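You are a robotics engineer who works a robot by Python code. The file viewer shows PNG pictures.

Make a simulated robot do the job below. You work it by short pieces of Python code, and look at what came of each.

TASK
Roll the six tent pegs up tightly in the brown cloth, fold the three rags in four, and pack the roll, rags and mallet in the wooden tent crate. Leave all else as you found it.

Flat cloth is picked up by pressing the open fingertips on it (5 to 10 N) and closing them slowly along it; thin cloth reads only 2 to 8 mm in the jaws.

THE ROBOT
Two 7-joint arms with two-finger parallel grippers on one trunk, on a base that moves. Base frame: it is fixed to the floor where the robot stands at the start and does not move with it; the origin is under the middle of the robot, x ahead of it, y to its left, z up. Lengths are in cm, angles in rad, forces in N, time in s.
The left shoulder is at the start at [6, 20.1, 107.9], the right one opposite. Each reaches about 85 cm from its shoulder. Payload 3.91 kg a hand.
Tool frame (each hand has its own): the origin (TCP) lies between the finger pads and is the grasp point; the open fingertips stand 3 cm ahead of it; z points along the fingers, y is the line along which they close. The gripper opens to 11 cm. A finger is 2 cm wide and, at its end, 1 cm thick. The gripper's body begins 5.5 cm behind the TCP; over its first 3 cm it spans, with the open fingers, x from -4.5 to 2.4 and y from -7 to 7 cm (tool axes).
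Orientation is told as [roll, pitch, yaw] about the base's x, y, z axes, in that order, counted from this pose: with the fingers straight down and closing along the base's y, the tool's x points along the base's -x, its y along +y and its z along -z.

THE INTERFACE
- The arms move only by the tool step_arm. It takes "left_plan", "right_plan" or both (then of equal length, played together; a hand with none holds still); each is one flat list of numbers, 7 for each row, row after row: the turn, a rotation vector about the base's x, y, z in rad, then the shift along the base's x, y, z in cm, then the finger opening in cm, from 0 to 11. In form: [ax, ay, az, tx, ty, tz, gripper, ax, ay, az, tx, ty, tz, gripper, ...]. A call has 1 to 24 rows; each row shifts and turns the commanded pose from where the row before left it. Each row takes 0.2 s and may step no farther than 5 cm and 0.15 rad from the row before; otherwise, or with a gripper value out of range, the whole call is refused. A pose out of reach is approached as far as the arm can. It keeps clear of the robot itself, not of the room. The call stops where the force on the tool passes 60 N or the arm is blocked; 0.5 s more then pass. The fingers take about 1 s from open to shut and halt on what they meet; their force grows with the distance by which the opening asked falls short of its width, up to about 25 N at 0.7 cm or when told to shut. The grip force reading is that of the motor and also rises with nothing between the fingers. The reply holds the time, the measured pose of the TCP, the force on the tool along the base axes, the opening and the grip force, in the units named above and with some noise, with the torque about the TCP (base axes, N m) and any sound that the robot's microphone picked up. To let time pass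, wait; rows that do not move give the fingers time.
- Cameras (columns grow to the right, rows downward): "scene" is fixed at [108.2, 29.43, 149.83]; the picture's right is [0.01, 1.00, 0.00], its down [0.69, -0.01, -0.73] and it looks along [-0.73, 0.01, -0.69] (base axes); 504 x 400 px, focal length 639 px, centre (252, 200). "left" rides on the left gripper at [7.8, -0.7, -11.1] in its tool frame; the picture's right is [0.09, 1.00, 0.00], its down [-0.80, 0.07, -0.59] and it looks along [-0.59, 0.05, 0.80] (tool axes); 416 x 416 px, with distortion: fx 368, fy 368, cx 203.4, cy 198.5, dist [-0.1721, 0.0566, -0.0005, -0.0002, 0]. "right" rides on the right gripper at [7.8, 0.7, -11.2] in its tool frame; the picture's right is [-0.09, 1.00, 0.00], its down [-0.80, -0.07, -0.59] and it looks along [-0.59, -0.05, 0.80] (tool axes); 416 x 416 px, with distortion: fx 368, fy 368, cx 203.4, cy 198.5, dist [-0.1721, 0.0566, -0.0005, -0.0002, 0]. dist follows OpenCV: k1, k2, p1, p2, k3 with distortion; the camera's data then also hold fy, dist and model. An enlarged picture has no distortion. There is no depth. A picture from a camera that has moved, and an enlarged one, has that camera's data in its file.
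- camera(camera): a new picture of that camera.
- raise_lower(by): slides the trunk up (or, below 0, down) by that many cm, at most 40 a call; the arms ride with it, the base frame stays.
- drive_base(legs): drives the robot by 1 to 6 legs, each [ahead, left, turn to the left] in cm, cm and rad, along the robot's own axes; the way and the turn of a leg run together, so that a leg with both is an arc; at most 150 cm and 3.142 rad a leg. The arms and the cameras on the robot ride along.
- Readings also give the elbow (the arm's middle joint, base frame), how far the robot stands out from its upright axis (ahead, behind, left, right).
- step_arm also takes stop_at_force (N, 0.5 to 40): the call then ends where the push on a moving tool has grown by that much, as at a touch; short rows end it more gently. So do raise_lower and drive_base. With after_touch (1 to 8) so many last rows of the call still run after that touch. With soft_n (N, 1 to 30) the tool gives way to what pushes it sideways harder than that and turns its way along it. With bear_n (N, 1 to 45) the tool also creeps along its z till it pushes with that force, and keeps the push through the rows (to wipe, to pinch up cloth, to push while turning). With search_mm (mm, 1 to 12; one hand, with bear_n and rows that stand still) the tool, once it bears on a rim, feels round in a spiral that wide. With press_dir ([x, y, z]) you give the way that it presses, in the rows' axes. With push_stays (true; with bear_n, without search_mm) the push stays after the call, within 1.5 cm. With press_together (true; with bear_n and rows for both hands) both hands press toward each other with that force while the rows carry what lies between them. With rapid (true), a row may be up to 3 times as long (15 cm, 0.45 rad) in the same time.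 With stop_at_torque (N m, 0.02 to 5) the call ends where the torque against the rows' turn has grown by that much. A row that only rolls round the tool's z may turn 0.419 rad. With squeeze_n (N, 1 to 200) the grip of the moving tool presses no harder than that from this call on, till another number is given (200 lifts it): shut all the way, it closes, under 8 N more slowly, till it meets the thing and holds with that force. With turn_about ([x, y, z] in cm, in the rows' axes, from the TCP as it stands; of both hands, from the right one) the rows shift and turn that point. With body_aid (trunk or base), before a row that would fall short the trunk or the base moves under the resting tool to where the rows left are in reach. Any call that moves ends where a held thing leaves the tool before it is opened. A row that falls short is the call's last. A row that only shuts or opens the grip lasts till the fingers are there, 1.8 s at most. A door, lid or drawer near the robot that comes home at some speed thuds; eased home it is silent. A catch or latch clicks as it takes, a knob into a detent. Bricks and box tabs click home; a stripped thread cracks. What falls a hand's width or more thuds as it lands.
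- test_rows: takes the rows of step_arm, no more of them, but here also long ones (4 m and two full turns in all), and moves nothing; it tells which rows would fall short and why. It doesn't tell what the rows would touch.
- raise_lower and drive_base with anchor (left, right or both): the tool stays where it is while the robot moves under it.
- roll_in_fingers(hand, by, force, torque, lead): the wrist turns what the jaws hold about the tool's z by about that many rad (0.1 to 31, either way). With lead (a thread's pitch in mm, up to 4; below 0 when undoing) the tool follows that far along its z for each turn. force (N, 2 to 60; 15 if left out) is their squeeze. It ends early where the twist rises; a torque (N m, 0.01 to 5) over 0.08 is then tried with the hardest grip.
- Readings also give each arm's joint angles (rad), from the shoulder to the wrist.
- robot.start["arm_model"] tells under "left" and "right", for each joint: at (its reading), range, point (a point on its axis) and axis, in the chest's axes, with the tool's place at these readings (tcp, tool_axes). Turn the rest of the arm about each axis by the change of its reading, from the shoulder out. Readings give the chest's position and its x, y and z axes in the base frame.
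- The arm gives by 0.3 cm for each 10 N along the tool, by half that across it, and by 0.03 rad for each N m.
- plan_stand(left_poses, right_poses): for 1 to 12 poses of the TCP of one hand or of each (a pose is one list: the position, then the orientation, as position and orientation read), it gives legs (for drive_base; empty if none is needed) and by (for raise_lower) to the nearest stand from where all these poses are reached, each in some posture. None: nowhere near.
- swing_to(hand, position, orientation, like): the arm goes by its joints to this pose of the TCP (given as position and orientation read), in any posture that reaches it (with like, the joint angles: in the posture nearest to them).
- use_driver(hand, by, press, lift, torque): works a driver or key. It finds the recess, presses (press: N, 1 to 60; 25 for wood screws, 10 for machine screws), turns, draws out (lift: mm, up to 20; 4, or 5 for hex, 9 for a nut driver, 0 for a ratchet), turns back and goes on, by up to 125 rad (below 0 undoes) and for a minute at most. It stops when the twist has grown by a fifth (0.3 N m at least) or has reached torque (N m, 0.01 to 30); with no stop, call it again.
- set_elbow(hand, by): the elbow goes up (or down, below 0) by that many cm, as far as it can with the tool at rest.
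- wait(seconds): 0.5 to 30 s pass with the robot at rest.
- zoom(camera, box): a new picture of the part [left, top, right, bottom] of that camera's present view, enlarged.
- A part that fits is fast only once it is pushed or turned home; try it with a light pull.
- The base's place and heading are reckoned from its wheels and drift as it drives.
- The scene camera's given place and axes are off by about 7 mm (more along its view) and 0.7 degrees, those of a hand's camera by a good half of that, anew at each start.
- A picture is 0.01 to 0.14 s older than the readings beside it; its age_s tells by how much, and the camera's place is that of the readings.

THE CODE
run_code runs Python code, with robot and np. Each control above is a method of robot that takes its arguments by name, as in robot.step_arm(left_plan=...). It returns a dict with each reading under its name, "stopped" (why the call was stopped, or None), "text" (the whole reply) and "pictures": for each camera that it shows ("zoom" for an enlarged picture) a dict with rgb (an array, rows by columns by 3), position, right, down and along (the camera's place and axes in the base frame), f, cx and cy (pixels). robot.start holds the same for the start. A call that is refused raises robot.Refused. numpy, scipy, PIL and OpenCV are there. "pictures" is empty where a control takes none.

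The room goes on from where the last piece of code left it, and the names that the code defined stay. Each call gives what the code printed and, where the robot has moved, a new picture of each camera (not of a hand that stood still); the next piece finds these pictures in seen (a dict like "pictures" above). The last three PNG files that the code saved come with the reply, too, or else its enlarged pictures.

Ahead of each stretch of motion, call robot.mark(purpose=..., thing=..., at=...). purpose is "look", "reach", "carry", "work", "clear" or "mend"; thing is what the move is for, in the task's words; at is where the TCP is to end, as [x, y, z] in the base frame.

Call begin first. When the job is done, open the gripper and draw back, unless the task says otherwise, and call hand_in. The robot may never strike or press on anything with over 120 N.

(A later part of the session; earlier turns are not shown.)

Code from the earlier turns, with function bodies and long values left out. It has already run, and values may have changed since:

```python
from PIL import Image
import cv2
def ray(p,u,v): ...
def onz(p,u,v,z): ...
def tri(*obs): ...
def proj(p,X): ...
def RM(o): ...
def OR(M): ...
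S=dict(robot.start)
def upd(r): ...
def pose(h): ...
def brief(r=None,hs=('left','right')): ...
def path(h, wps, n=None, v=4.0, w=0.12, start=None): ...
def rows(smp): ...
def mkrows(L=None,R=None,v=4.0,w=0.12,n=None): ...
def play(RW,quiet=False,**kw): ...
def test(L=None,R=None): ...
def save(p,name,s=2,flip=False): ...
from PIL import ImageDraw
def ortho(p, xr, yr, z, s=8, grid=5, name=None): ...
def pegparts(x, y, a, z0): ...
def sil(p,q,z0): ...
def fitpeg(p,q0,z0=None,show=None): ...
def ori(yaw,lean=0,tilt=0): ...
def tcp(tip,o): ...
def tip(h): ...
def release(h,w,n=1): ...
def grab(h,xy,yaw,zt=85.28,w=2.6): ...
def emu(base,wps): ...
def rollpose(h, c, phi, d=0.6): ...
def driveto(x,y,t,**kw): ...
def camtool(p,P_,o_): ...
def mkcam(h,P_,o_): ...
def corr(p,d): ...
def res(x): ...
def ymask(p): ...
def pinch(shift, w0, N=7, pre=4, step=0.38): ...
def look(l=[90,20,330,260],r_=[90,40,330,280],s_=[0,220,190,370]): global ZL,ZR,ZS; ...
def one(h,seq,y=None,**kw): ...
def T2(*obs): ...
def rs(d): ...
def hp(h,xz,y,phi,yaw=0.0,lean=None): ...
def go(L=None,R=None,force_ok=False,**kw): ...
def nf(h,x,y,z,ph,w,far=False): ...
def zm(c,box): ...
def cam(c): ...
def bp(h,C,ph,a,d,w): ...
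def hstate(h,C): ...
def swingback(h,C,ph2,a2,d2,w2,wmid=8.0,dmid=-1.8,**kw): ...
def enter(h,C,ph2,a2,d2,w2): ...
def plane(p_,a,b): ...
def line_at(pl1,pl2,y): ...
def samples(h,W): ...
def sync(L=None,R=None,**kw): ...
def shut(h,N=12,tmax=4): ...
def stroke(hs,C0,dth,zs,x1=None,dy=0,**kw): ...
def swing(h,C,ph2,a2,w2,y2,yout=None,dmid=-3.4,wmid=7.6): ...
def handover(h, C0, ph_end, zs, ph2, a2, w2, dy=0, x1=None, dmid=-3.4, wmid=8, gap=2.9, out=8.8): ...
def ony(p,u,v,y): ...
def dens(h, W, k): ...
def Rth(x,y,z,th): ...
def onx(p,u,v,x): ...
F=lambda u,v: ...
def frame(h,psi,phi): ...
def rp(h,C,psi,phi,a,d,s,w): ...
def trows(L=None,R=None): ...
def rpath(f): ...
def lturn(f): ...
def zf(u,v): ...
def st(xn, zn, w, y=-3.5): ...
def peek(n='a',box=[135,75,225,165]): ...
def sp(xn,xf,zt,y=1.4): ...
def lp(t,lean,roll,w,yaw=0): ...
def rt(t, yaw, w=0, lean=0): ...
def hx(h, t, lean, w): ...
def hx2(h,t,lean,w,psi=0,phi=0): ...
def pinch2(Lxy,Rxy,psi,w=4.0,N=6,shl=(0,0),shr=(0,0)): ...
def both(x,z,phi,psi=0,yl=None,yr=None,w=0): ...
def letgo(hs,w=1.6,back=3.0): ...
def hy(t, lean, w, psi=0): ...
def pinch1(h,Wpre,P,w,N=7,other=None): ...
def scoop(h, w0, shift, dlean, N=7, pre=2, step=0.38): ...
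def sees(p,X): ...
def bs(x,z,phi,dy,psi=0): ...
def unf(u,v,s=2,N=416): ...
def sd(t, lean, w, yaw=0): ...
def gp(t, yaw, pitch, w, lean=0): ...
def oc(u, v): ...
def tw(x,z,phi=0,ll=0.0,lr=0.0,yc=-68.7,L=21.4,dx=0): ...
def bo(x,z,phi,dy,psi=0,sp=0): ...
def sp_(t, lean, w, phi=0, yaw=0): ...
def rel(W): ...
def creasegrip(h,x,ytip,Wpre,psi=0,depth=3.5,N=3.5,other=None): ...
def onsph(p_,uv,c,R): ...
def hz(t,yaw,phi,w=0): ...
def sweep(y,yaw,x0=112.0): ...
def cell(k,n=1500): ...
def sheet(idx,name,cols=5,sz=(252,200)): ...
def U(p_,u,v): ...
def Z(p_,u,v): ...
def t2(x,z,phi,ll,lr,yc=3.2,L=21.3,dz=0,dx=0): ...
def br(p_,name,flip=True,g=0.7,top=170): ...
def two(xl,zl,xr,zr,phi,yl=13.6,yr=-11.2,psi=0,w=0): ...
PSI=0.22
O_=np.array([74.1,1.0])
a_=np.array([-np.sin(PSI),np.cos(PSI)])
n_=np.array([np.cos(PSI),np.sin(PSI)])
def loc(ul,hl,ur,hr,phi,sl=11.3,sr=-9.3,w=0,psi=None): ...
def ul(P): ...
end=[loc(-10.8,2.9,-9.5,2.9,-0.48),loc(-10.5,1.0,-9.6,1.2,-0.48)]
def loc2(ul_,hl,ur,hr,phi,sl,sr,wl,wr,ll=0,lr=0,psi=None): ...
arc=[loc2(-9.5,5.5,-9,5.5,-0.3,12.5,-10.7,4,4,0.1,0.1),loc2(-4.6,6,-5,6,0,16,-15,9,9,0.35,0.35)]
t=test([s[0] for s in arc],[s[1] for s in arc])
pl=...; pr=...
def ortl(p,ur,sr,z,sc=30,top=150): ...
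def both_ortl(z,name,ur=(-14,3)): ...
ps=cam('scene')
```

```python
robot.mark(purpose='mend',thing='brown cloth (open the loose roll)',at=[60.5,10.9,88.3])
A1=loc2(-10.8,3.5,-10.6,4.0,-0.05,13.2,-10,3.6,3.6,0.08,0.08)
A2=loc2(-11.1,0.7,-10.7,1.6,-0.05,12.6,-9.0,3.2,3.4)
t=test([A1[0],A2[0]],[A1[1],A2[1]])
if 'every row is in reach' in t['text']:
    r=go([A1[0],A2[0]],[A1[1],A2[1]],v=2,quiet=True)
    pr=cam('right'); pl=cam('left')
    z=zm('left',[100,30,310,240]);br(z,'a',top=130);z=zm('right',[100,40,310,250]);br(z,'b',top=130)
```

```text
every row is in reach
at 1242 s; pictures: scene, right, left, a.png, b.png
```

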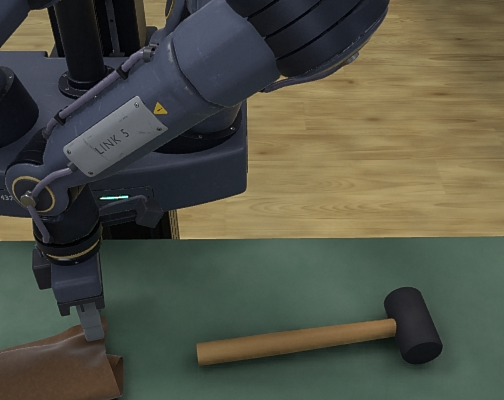

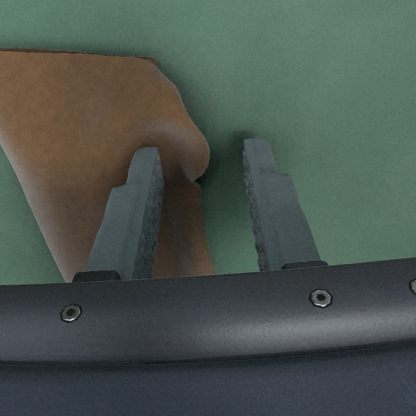

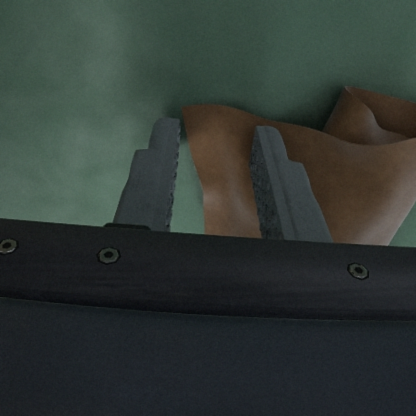

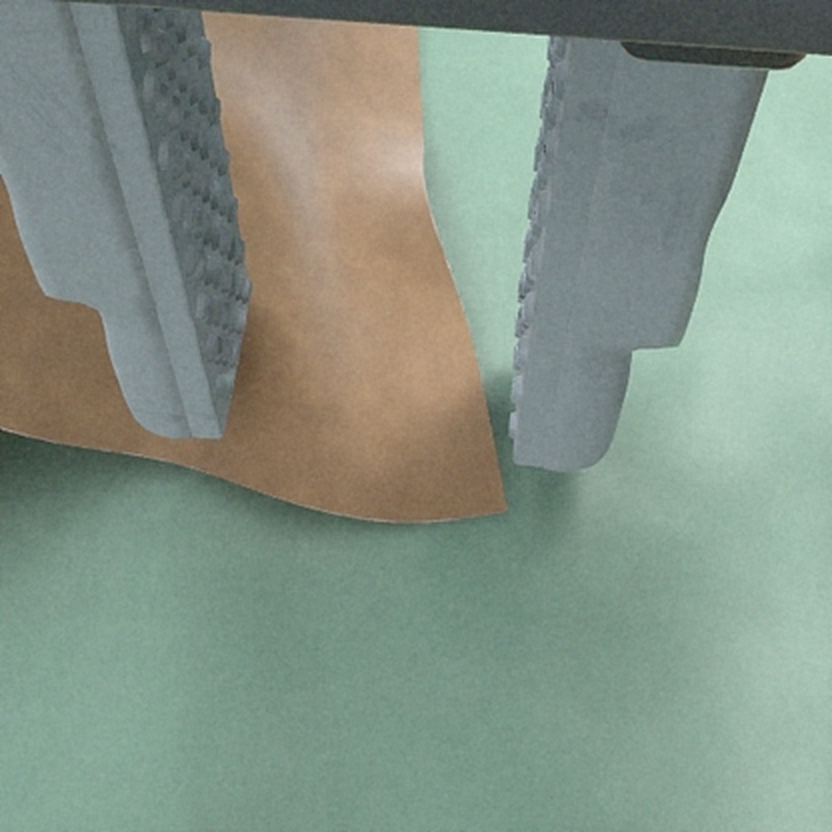

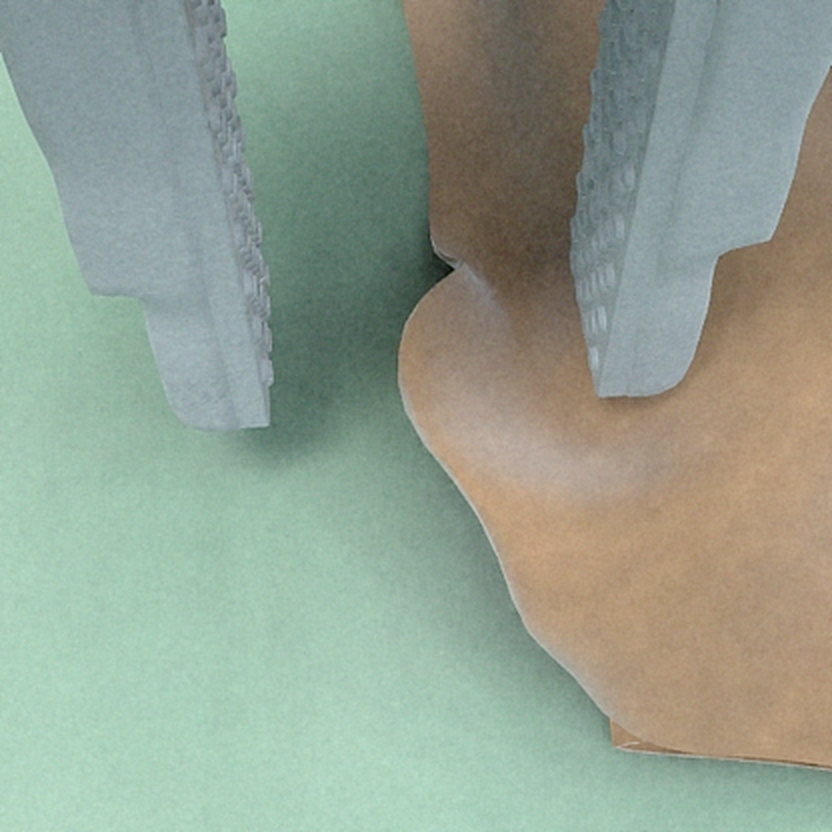

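```python
A3=loc2(-11.1,-0.1,-10.75,0.3,-0.05,12.6,-9.0,3.2,3.4)
A3r=loc2(-11.1,-0.1,-10.75,0.3,-0.2,12.6,-9.0,3.2,3.4)[1]
r=play({'right':dens('right',[A3r],5)},stop_at_force=2.0);print(ul(tip('right')))
r=go(L=[A3[0]],v=0.4,stop_at_force=2.5,quiet=True)
ws=[2.7,2.2,1.7,1.2,0.8,0.4,0,0,0]
zt=RM(pose('right')[1])[:,1];zt=zt*np.sign(zt[0])
RWr=[[0,0,0,*(zt*1.6/7 if 1<=i<=7 else zt*0),w] for i,w in enumerate(ws)]
RWl=[[0,0,0,*(n_*1.5/7 if 1<=i<=7 else n_*0),0,w] for i,w in enumerate(ws)]
r=play({'left':RWl,'right':RWr},squeeze_n=200)
if min(S['left_grasp_force'],S['right_grasp_force'])<15: r=play({'left':[[0]*7],'right':[[0]*7]},squeeze_n=20)
z=zm('left',[100,30,310,240]);br(z,'a',top=130);z=zm('right',[100,40,310,250]);br(z,'b',top=130)
```

```text
right p [65.02, -10.26, 88.61] o [-0.202, 0.0, 1.789] F [0.0, -0.2, 0.6] w 3.51 gf 0.1
  > right joints allow a turn about the tool's z of: [6.109, -2.793]
  > stops so far: 1, the hardest at 65 N
[-10.7  -9.    0.4]
left p [61.86, 11.17, 88.2] o [0.049, 0.0, -1.349] F [0.5, 0.4, 1.0] w 0.0 gf 2.3
right p [66.53, -9.87, 88.99] o [-0.197, 0.003, 1.791] F [0.0, 0.0, 0.0] w 0.17 gf 13.9
  > left joints allow a turn about the tool's z of: [3.316, -2.618]
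  > right joints allow a turn about the tool's z of: [6.283, -3.142]
  > stops so far: 1, the hardest at 65 N
left p [61.85, 11.18, 88.19] o [0.049, 0.0, -1.351] F [0.6, 0.3, 1.4] w 0.0 gf 2.6
right p [66.48, -9.93, 88.94] o [-0.204, 0.005, 1.791] F [-0.1, 0.0, 0.0] w 0.17 gf 25.5
  > left joints allow a turn about the tool's z of: [3.316, -2.618]
  > right joints allow a turn about the tool's z of: [6.283, -3.142]
  > stops so far: 1, the hardest at 65 N
at 1247 s; pictures: scene, right, left, a.png, b.png
```

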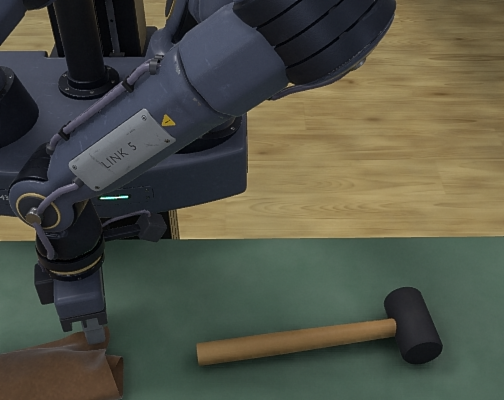

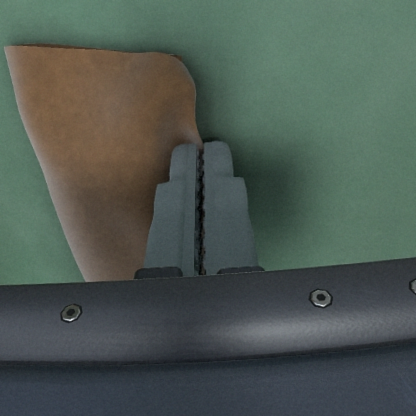

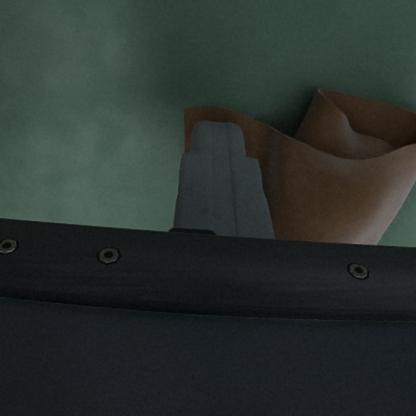

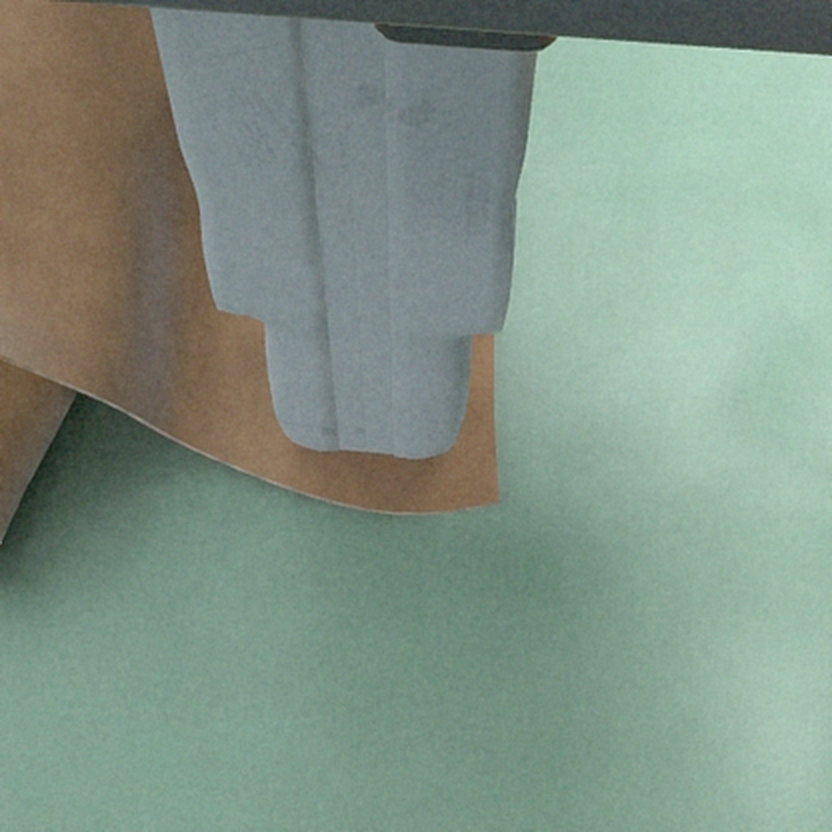

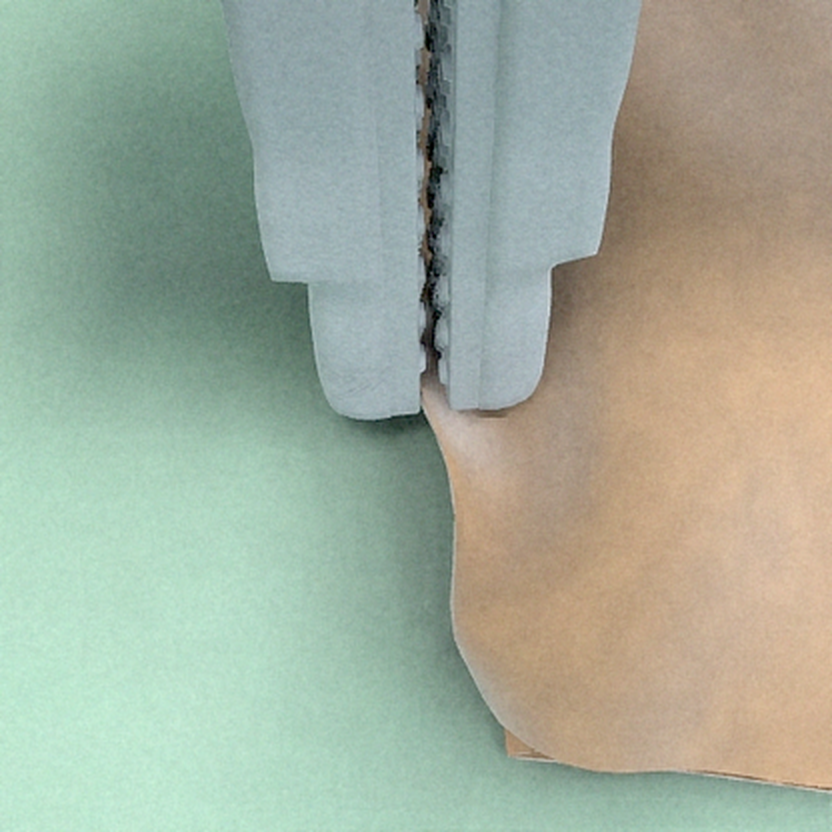

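```python
B1=loc2(-9.9,0.7,0,0,-0.05,12.4,0,2.0,0)[0];B2=loc2(-10.3,0.6,0,0,-0.05,12.4,0,3.4,0)[0];B3=loc2(-10.3,-0.1,0,0,-0.05,12.4,0,3.4,0)[0]
r=play({'left':[[0,0,0,0,0,0.7,0]]+dens('left',[B2],3)[:0]},quiet=True,squeeze_n=200)
go(L=[B2],n=4,quiet=True)
go(L=[B3],v=0.4,stop_at_force=3,quiet=True)
r=pinch({'left':tuple(n_*1.5)},3.4,N=6,pre=2)
if S['left_grasp_force']<15: r=play({'left':[[0]*7]},squeeze_n=20)
z=zm('left',[100,30,310,240]);br(z,'a',top=130)
```

```text
left p [62.65, 11.11, 88.13] o [0.045, 0.003, -1.358] F [-0.3, 0.5, 5.0] w 0.2 gf 6.0
  > left joints allow a turn about the tool's z of: [3.316, -2.618]
  > stops so far: 1, the hardest at 65 N
left p [62.64, 11.11, 88.13] o [0.047, 0.002, -1.36] F [0.0, 1.1, 7.9] w 0.17 gf 25.2
  > left joints allow a turn about the tool's z of: [3.316, -2.618]
  > stops so far: 1, the hardest at 65 N
at 1253 s; pictures: scene, left, a.png
```

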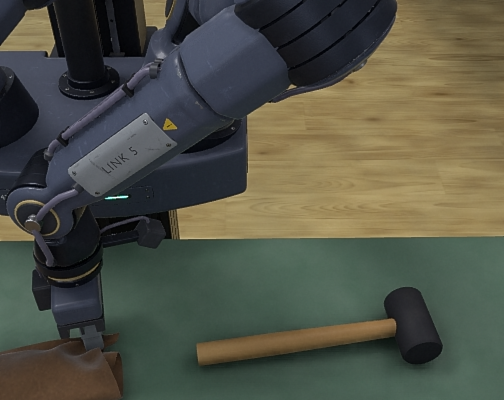

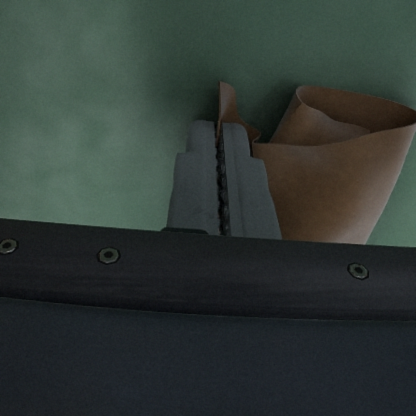

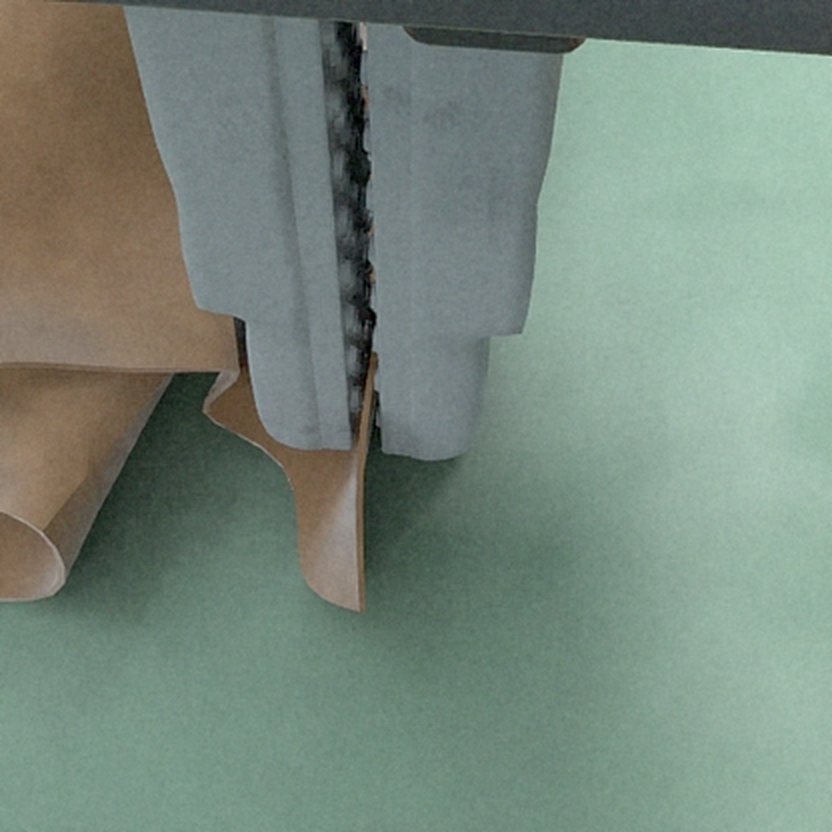

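```python
robot.mark(purpose='mend',thing='brown cloth (draw it off the pegs)',at=[84,13.6,117])
arc=[loc(-9.0,2.5,-9.0,2.5,-0.08,12.2,-9.0),loc(-7.5,6.5,-7,6.0,-0.1,12.1,-9.0),loc(-3,10,-2.5,8.8,-0.1,12,-9.1),loc(3,10.5,2.5,9.0,-0.08,11.9,-9.2,psi=0.18),
     two(81.5,96.5,82.5,95,-0.08,yl=13.6,yr=-7.4,psi=0.08),two(84,100,84,98.5,-0.08,yl=13.6,yr=-7.4,psi=0.0)]
t=test([s[0] for s in arc],[s[1] for s in arc])
if 'every row is in reach' in t['text']:
    r=go([s[0] for s in arc],[s[1] for s in arc],v=1.3,w=0.08,squeeze_n=200)
    pr=cam('right'); pl=cam('left'); br(pl,'a');br(pr,'b')
```

```text
every row is in reach
left p [83.86, 13.61, 102.7] o [0.078, -0.003, -1.559] F [0.9, 0.5, -0.6] w 0.17 gf 25.3
right p [83.83, -7.41, 101.46] o [-0.072, -0.004, 1.569] F [-0.3, 0.1, -0.5] w 0.17 gf 25.0
  > left joints allow a turn about the tool's z of: [2.443, -4.363]
  > right joints allow a turn about the tool's z of: [1.92, -4.363]
  > stops so far: 1, the hardest at 65 N
at 1259 s; pictures: scene, right, left, a.png, b.png
```

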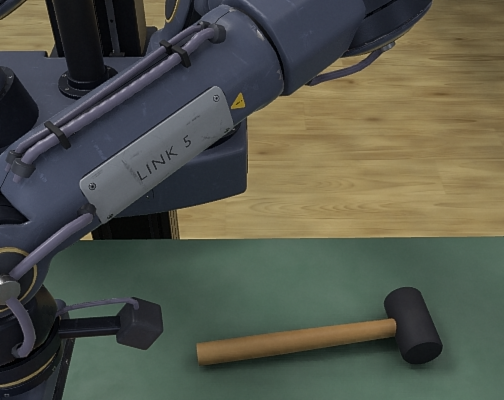

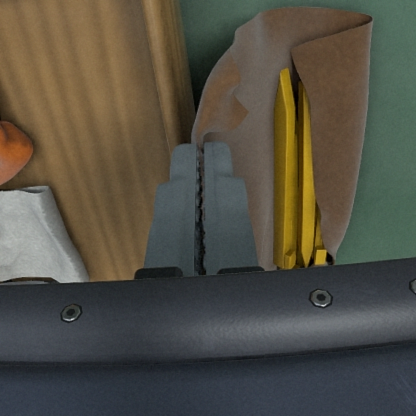

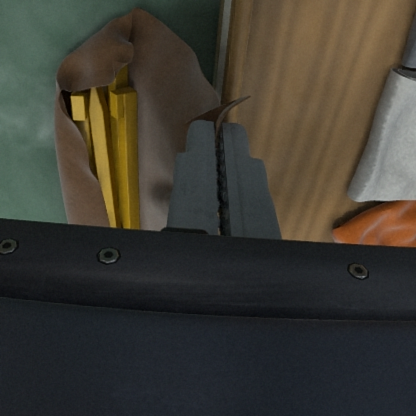

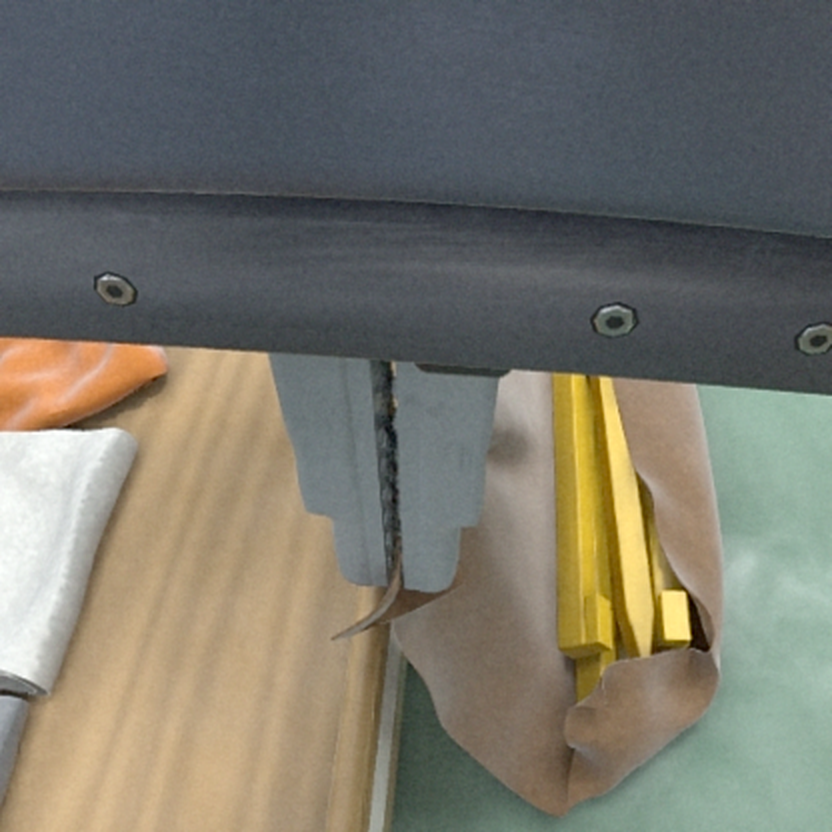

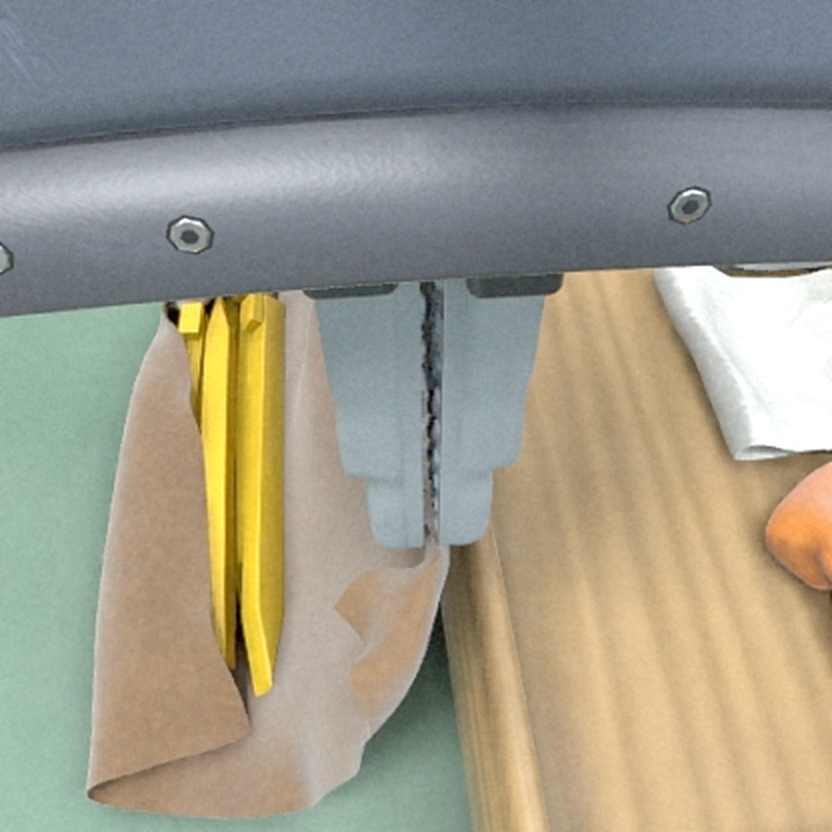

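```python
arc=[two(84.3,106,84.3,105,-0.1,yl=13.6,yr=-7.4),two(84.3,111,84.3,110.5,-0.12,yl=13.6,yr=-7.4),two(84,116,84,116,-0.15,yl=13.6,yr=-7.4)]
t=test([s[0] for s in arc],[s[1] for s in arc])
if 'every row is in reach' in t['text']:
    r=go([s[0] for s in arc],[s[1] for s in arc],v=0.8,w=0.08)
    pr=cam('right'); pl=cam('left'); br(pl,'a');br(pr,'b');PL6,PR6=pl,pr
    a=ortho(pl,(64,88),(-16,18),86.2,s=22,grid=2); b=ortho(pr,(64,88),(-16,18),86.2,s=22,grid=2)
    im=Image.new('RGB',(a.size[0],a.size[1]*2)); im.paste(a,(0,0)); im.paste(b,(0,a.size[1])); im.save('o.png')
```

```text
every row is in reach
left p [83.5, 13.64, 118.96] o [0.152, -0.002, -1.576] F [1.0, 0.7, -0.4] w 0.17 gf 24.8
right p [83.46, -7.28, 118.96] o [-0.154, -0.002, 1.576] F [0.0, 0.0, -0.2] w 0.17 gf 24.7
  > left joints allow a turn about the tool's z of: [2.269, -4.014]
  > right joints allow a turn about the tool's z of: [1.92, -4.363]
  > stops so far: 1, the hardest at 65 N
at 1265 s; pictures: scene, right, left, a.png, b.png, o.png
```

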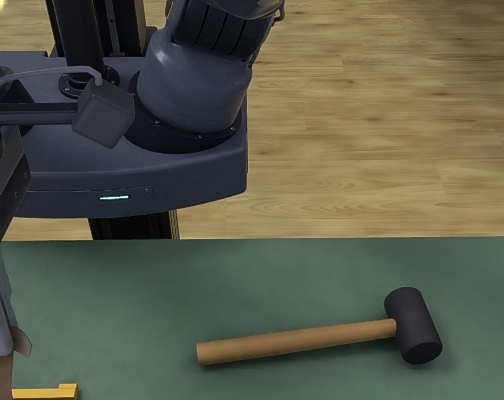

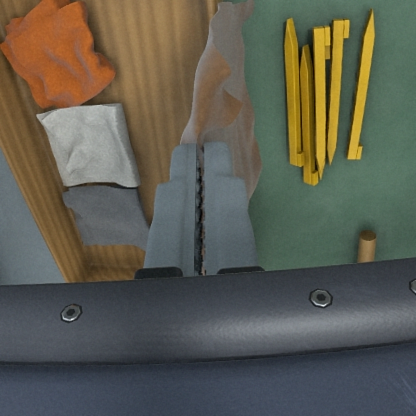

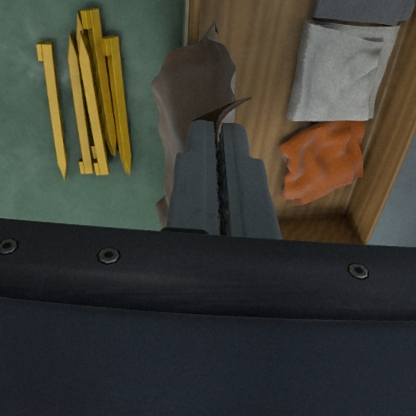

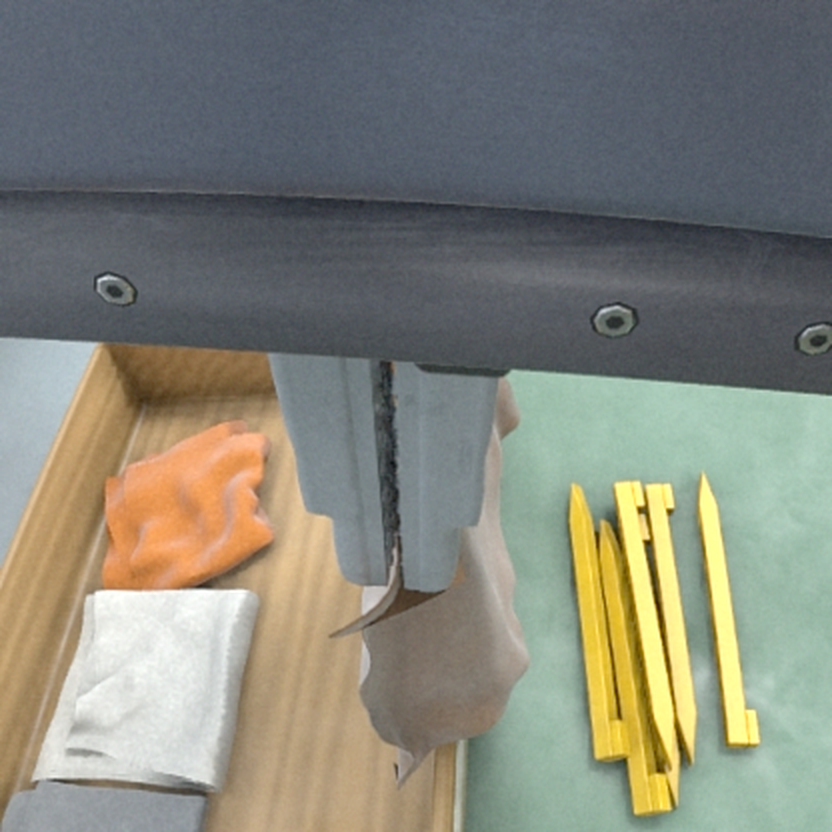

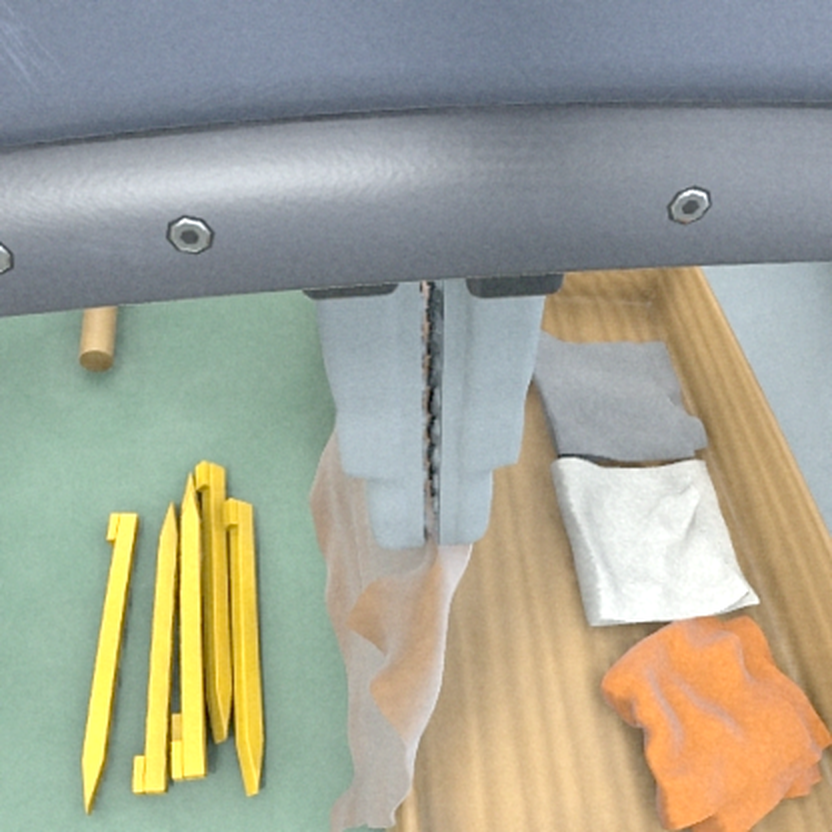

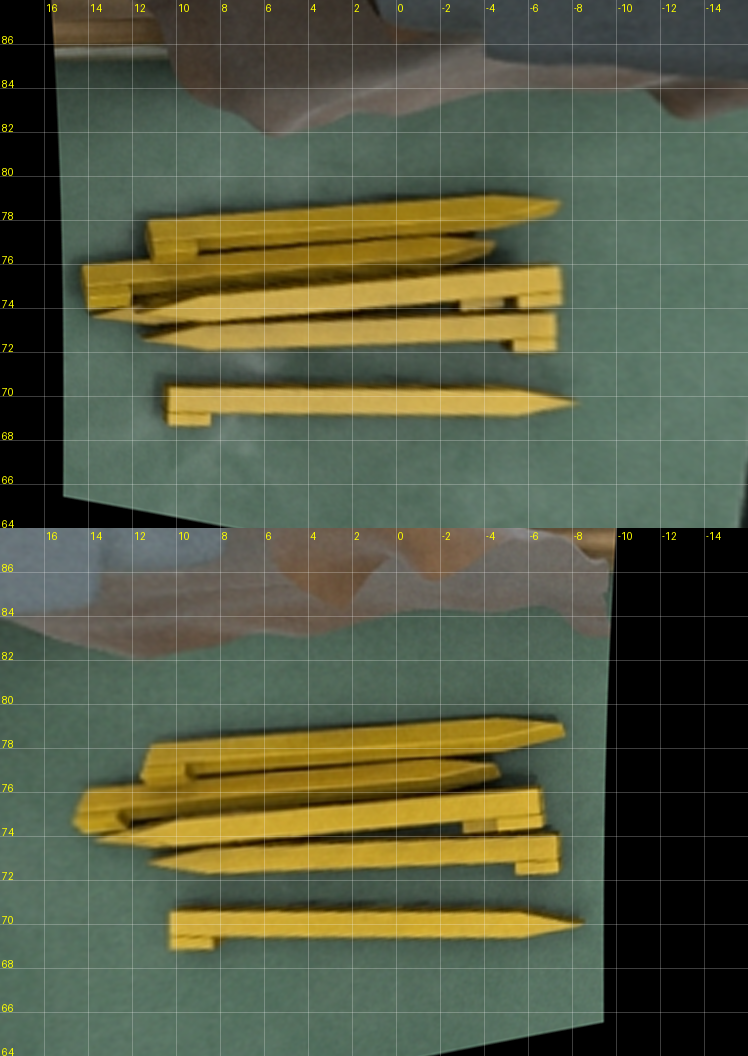

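```python
robot.mark(purpose='mend',thing='brown cloth (lay it flat before the pegs)',at=[66,13.6,89])
arc=[two(78,118,78,118,-0.1,yl=13.6,yr=-7.4),two(66,117.5,66,117.5,0.0,yl=13.6,yr=-7.4),two(56,115,56,115,0.1,yl=13.6,yr=-7.4)]
t=test([s[0] for s in arc],[s[1] for s in arc])
if 'every row is in reach' in t['text']:
    r=go([s[0] for s in arc],[s[1] for s in arc],v=2.4,w=0.08,quiet=True)
    r=driveto(17.0,6.66,-0.004)
    print(tip('left'),tip('right'))
    z=zm('scene',[0,20,380,320]); save(z,'c')
```

```text
every row is in reach
left p [44.61, 13.66, 118.05] o [-0.101, 0.009, -1.571] F [0.2, 0.7, 0.1] w 0.17 gf 24.6
right p [44.56, -7.53, 118.05] o [0.099, 0.004, 1.566] F [-0.1, -0.1, -0.1] w 0.17 gf 25.5
  > stops so far: 1, the hardest at 65 N
[17.02, 6.92, -0.005]
[ 44.308  13.687 115.065] [ 44.263  -7.541 115.065]
at 1270 s; pictures: scene, right, left, c.png
```

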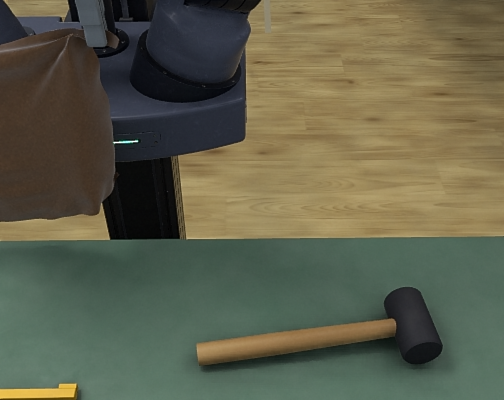

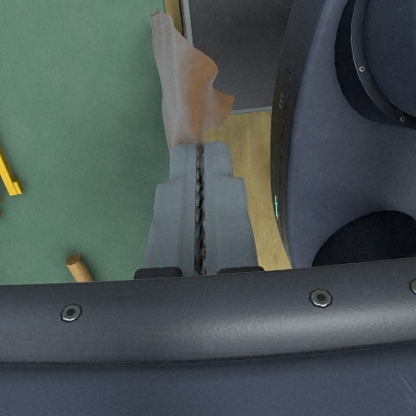

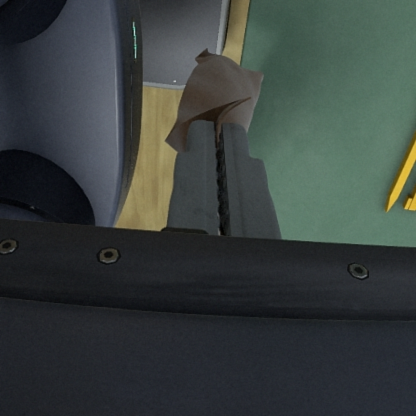

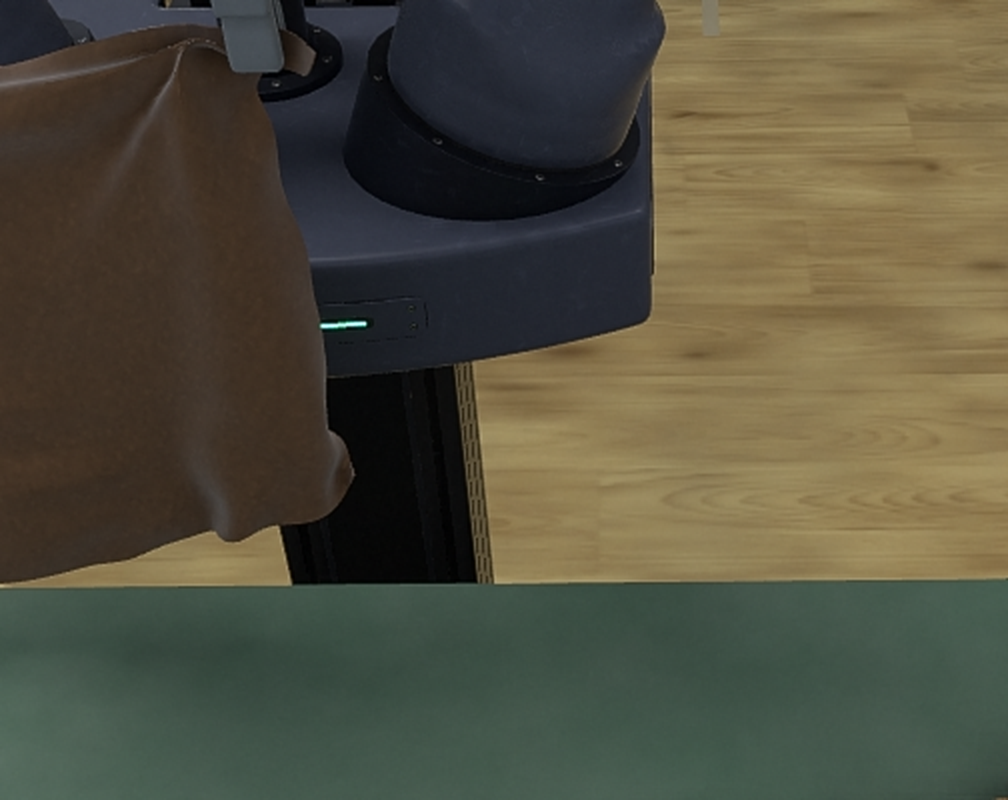

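```python
def two2(x,z,phi,ll=0,yl=13.6,yr=-7.5):
    return hx2('left',(x,yl,z),ll,0,0,phi),hx2('right',(x,yr,z),0,0,0,phi)
arc=[two2(44.3,108.5,0.1),two2(47.5,105.5,0.1,0.05),two2(53,100.3,0.1,0.12),two2(59,94,0.1,0.2),two2(63.5,89,0.1,0.3),two2(65.5,86.1,0.1,0.35)]
t=test([s[0] for s in arc],[s[1] for s in arc])
if 'every row is in reach' in t['text']:
    r=go([s[0] for s in arc],[s[1] for s in arc],v=1.6,w=0.08)
    r=letgo(['right'],w=2.0,back=3.6)
    robot.mark(purpose='reach',thing='tent pegs',at=[74,1.5,95])
    r=go(R=[hx2('right',(69,-3,93),0,3,0.02,0),hx2('right',(74,1.5,93),0,3,0.05,0)],v=2.5)
    pr=cam('right'); br(pr,'b'); ortho(pr,(62,84),(-10,18),86.2,s=32,grid=1,name='o'); z=zm('scene',[0,200,252,400]); save(z,'c')
```

```text
every row is in reach
left p [65.8, 14.65, 88.78] o [-0.106, -0.346, -1.534] F [0.0, 0.5, -1.1] w 0.17 gf 24.7
right p [65.77, -7.47, 89.06] o [0.101, 0.004, 1.566] F [-0.2, 0.3, 0.3] w 0.17 gf 25.2
  > left joints allow a turn about the tool's z of: [2.269, -5.061]
  > right joints allow a turn about the tool's z of: [2.094, -4.363]
  > stops so far: 1, the hardest at 65 N
right p [74.01, 1.5, 95.98] o [0.004, -0.005, 1.62] F [-0.1, 0.2, 0.0] w 2.99 gf 0.1
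  > right joints allow a turn about the tool's z of: [1.745, -4.538]
  > stops so far: 1, the hardest at 65 N
at 1281 s; pictures: scene, right, left, b.png, o.png, c.png
```

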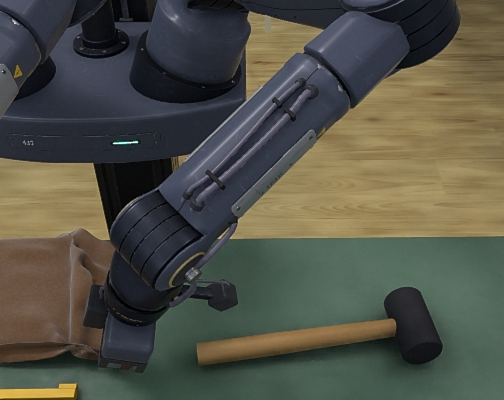

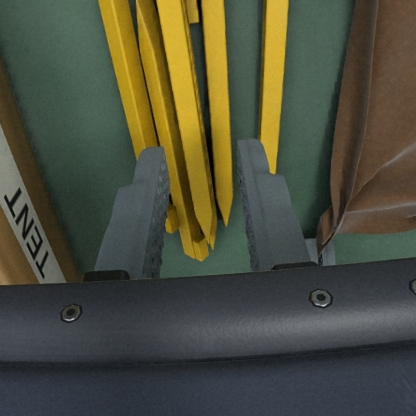

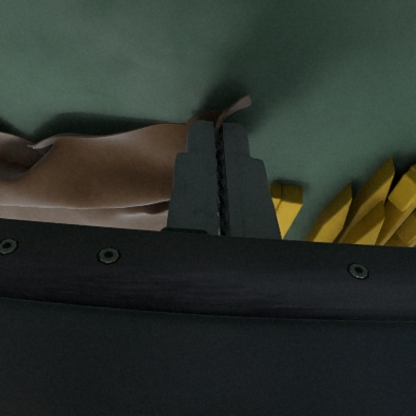

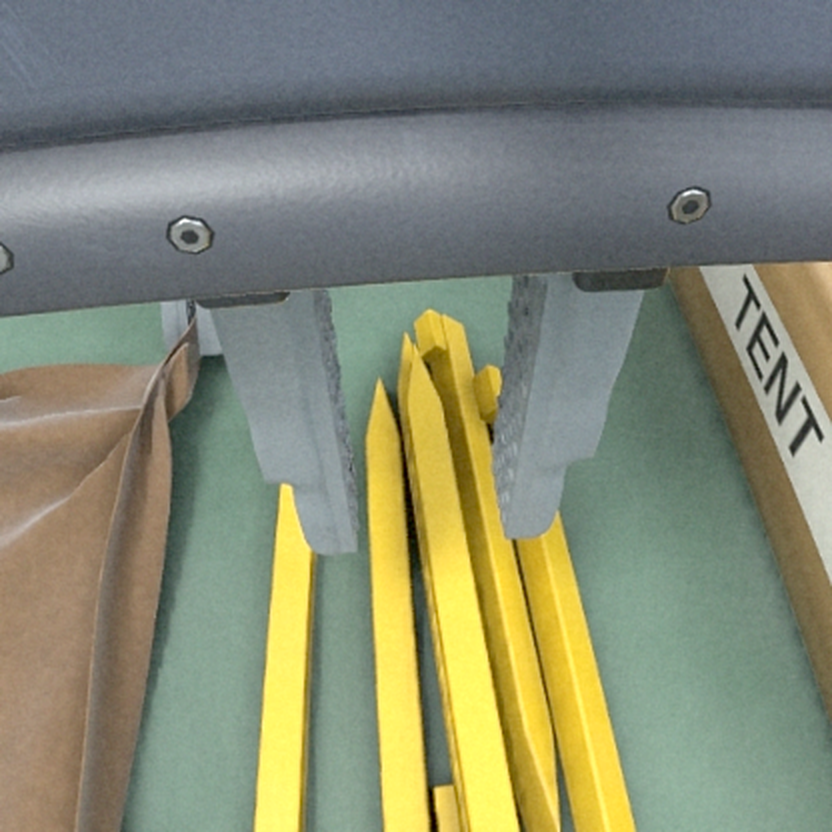

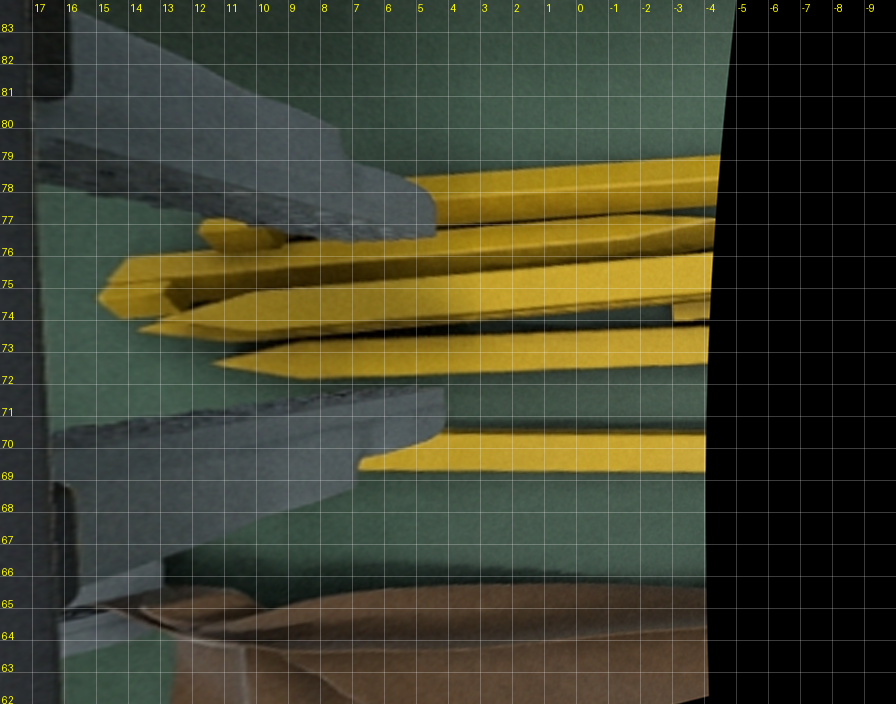

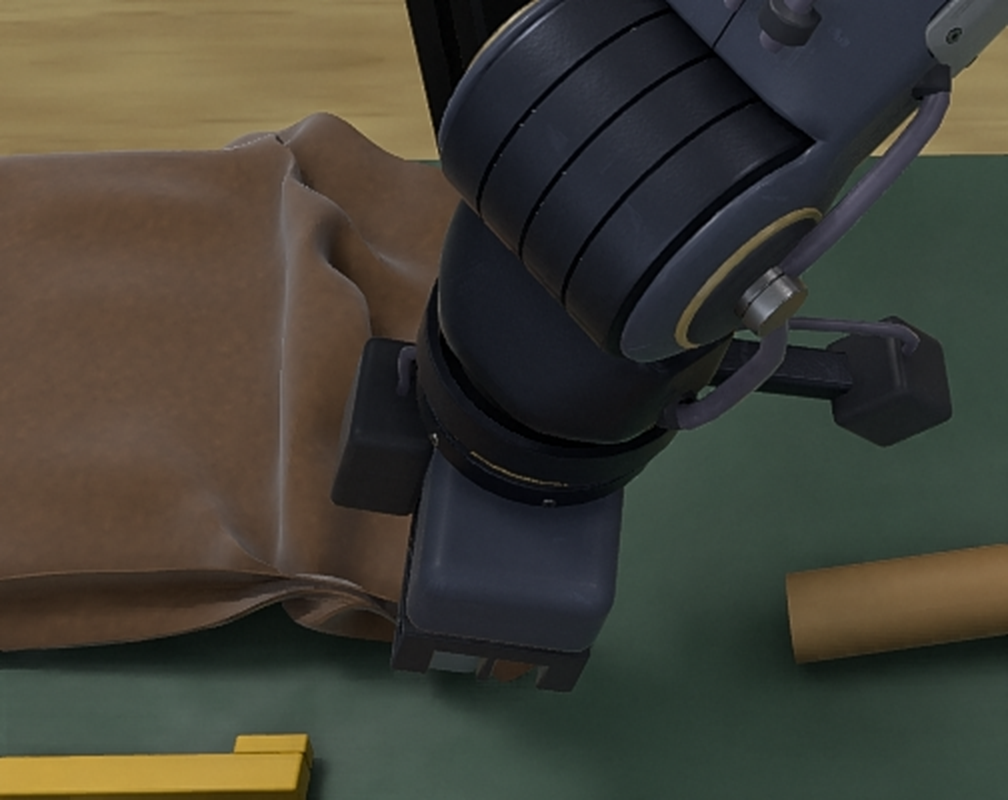

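```python
print(tip('left'),tip('right'),S['robot x, y, heading'])
robot.mark(purpose='mend',thing='tent pegs (make the top row)',at=[67.75,0.5,88.8])
r=go(R=[hx2('right',(74.88,1.9,88.3),0,2.2,0.09,0)],v=2,quiet=True)
r=go(R=[hx2('right',(74.88,1.9,86.8),0,1.9,0.09,0)],v=0.5,stop_at_force=2.5)
zt_=tip('right')[2]
r=shut('right',20)
if 0.9<S['right_gripper_width']<1.4:
    WR=[hx2('right',(74.6,1.8,88.3),0,0,0.085,0),hx2('right',(69,0.7,88.6),0,0,0.02,0),hx2('right',(67.7,0.5,87.3),0,0,0.0,0)]
    r=go(R=WR,v=1.6)
    pr=cam('right'); br(pr,'b'); ortho(pr,(62,84),(-10,14),86.2,s=32,grid=1,name='o')
print(zt_)
```

```text
[65.52  13.617 86.004] [73.997  1.514 92.98 ] [17.01, 6.92, -0.005]
right p [74.85, 1.92, 89.76] o [0.002, 0.007, 1.665] F [0.0, 0.1, -0.4] w 1.88 gf 0.0
  > right joints allow a turn about the tool's z of: [1.745, -4.538]
  > stops so far: 1, the hardest at 65 N
right p [74.82, 1.89, 89.83] o [-0.003, 0.005, 1.665] F [-0.1, 0.1, -0.2] w 1.1 gf 18.9
  > right joints allow a turn about the tool's z of: [1.745, -4.538]
  > stops so far: 1, the hardest at 65 N
right p [67.68, 0.51, 90.28] o [0.0, 0.0, 1.576] F [0.3, -0.1, -0.6] w 1.1 gf 19.1
  > right joints allow a turn about the tool's z of: [1.92, -4.538]
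  > stops so far: 1, the hardest at 65 N
86.76007949955088
at 1286 s; pictures: scene, right, b.png, o.png
```

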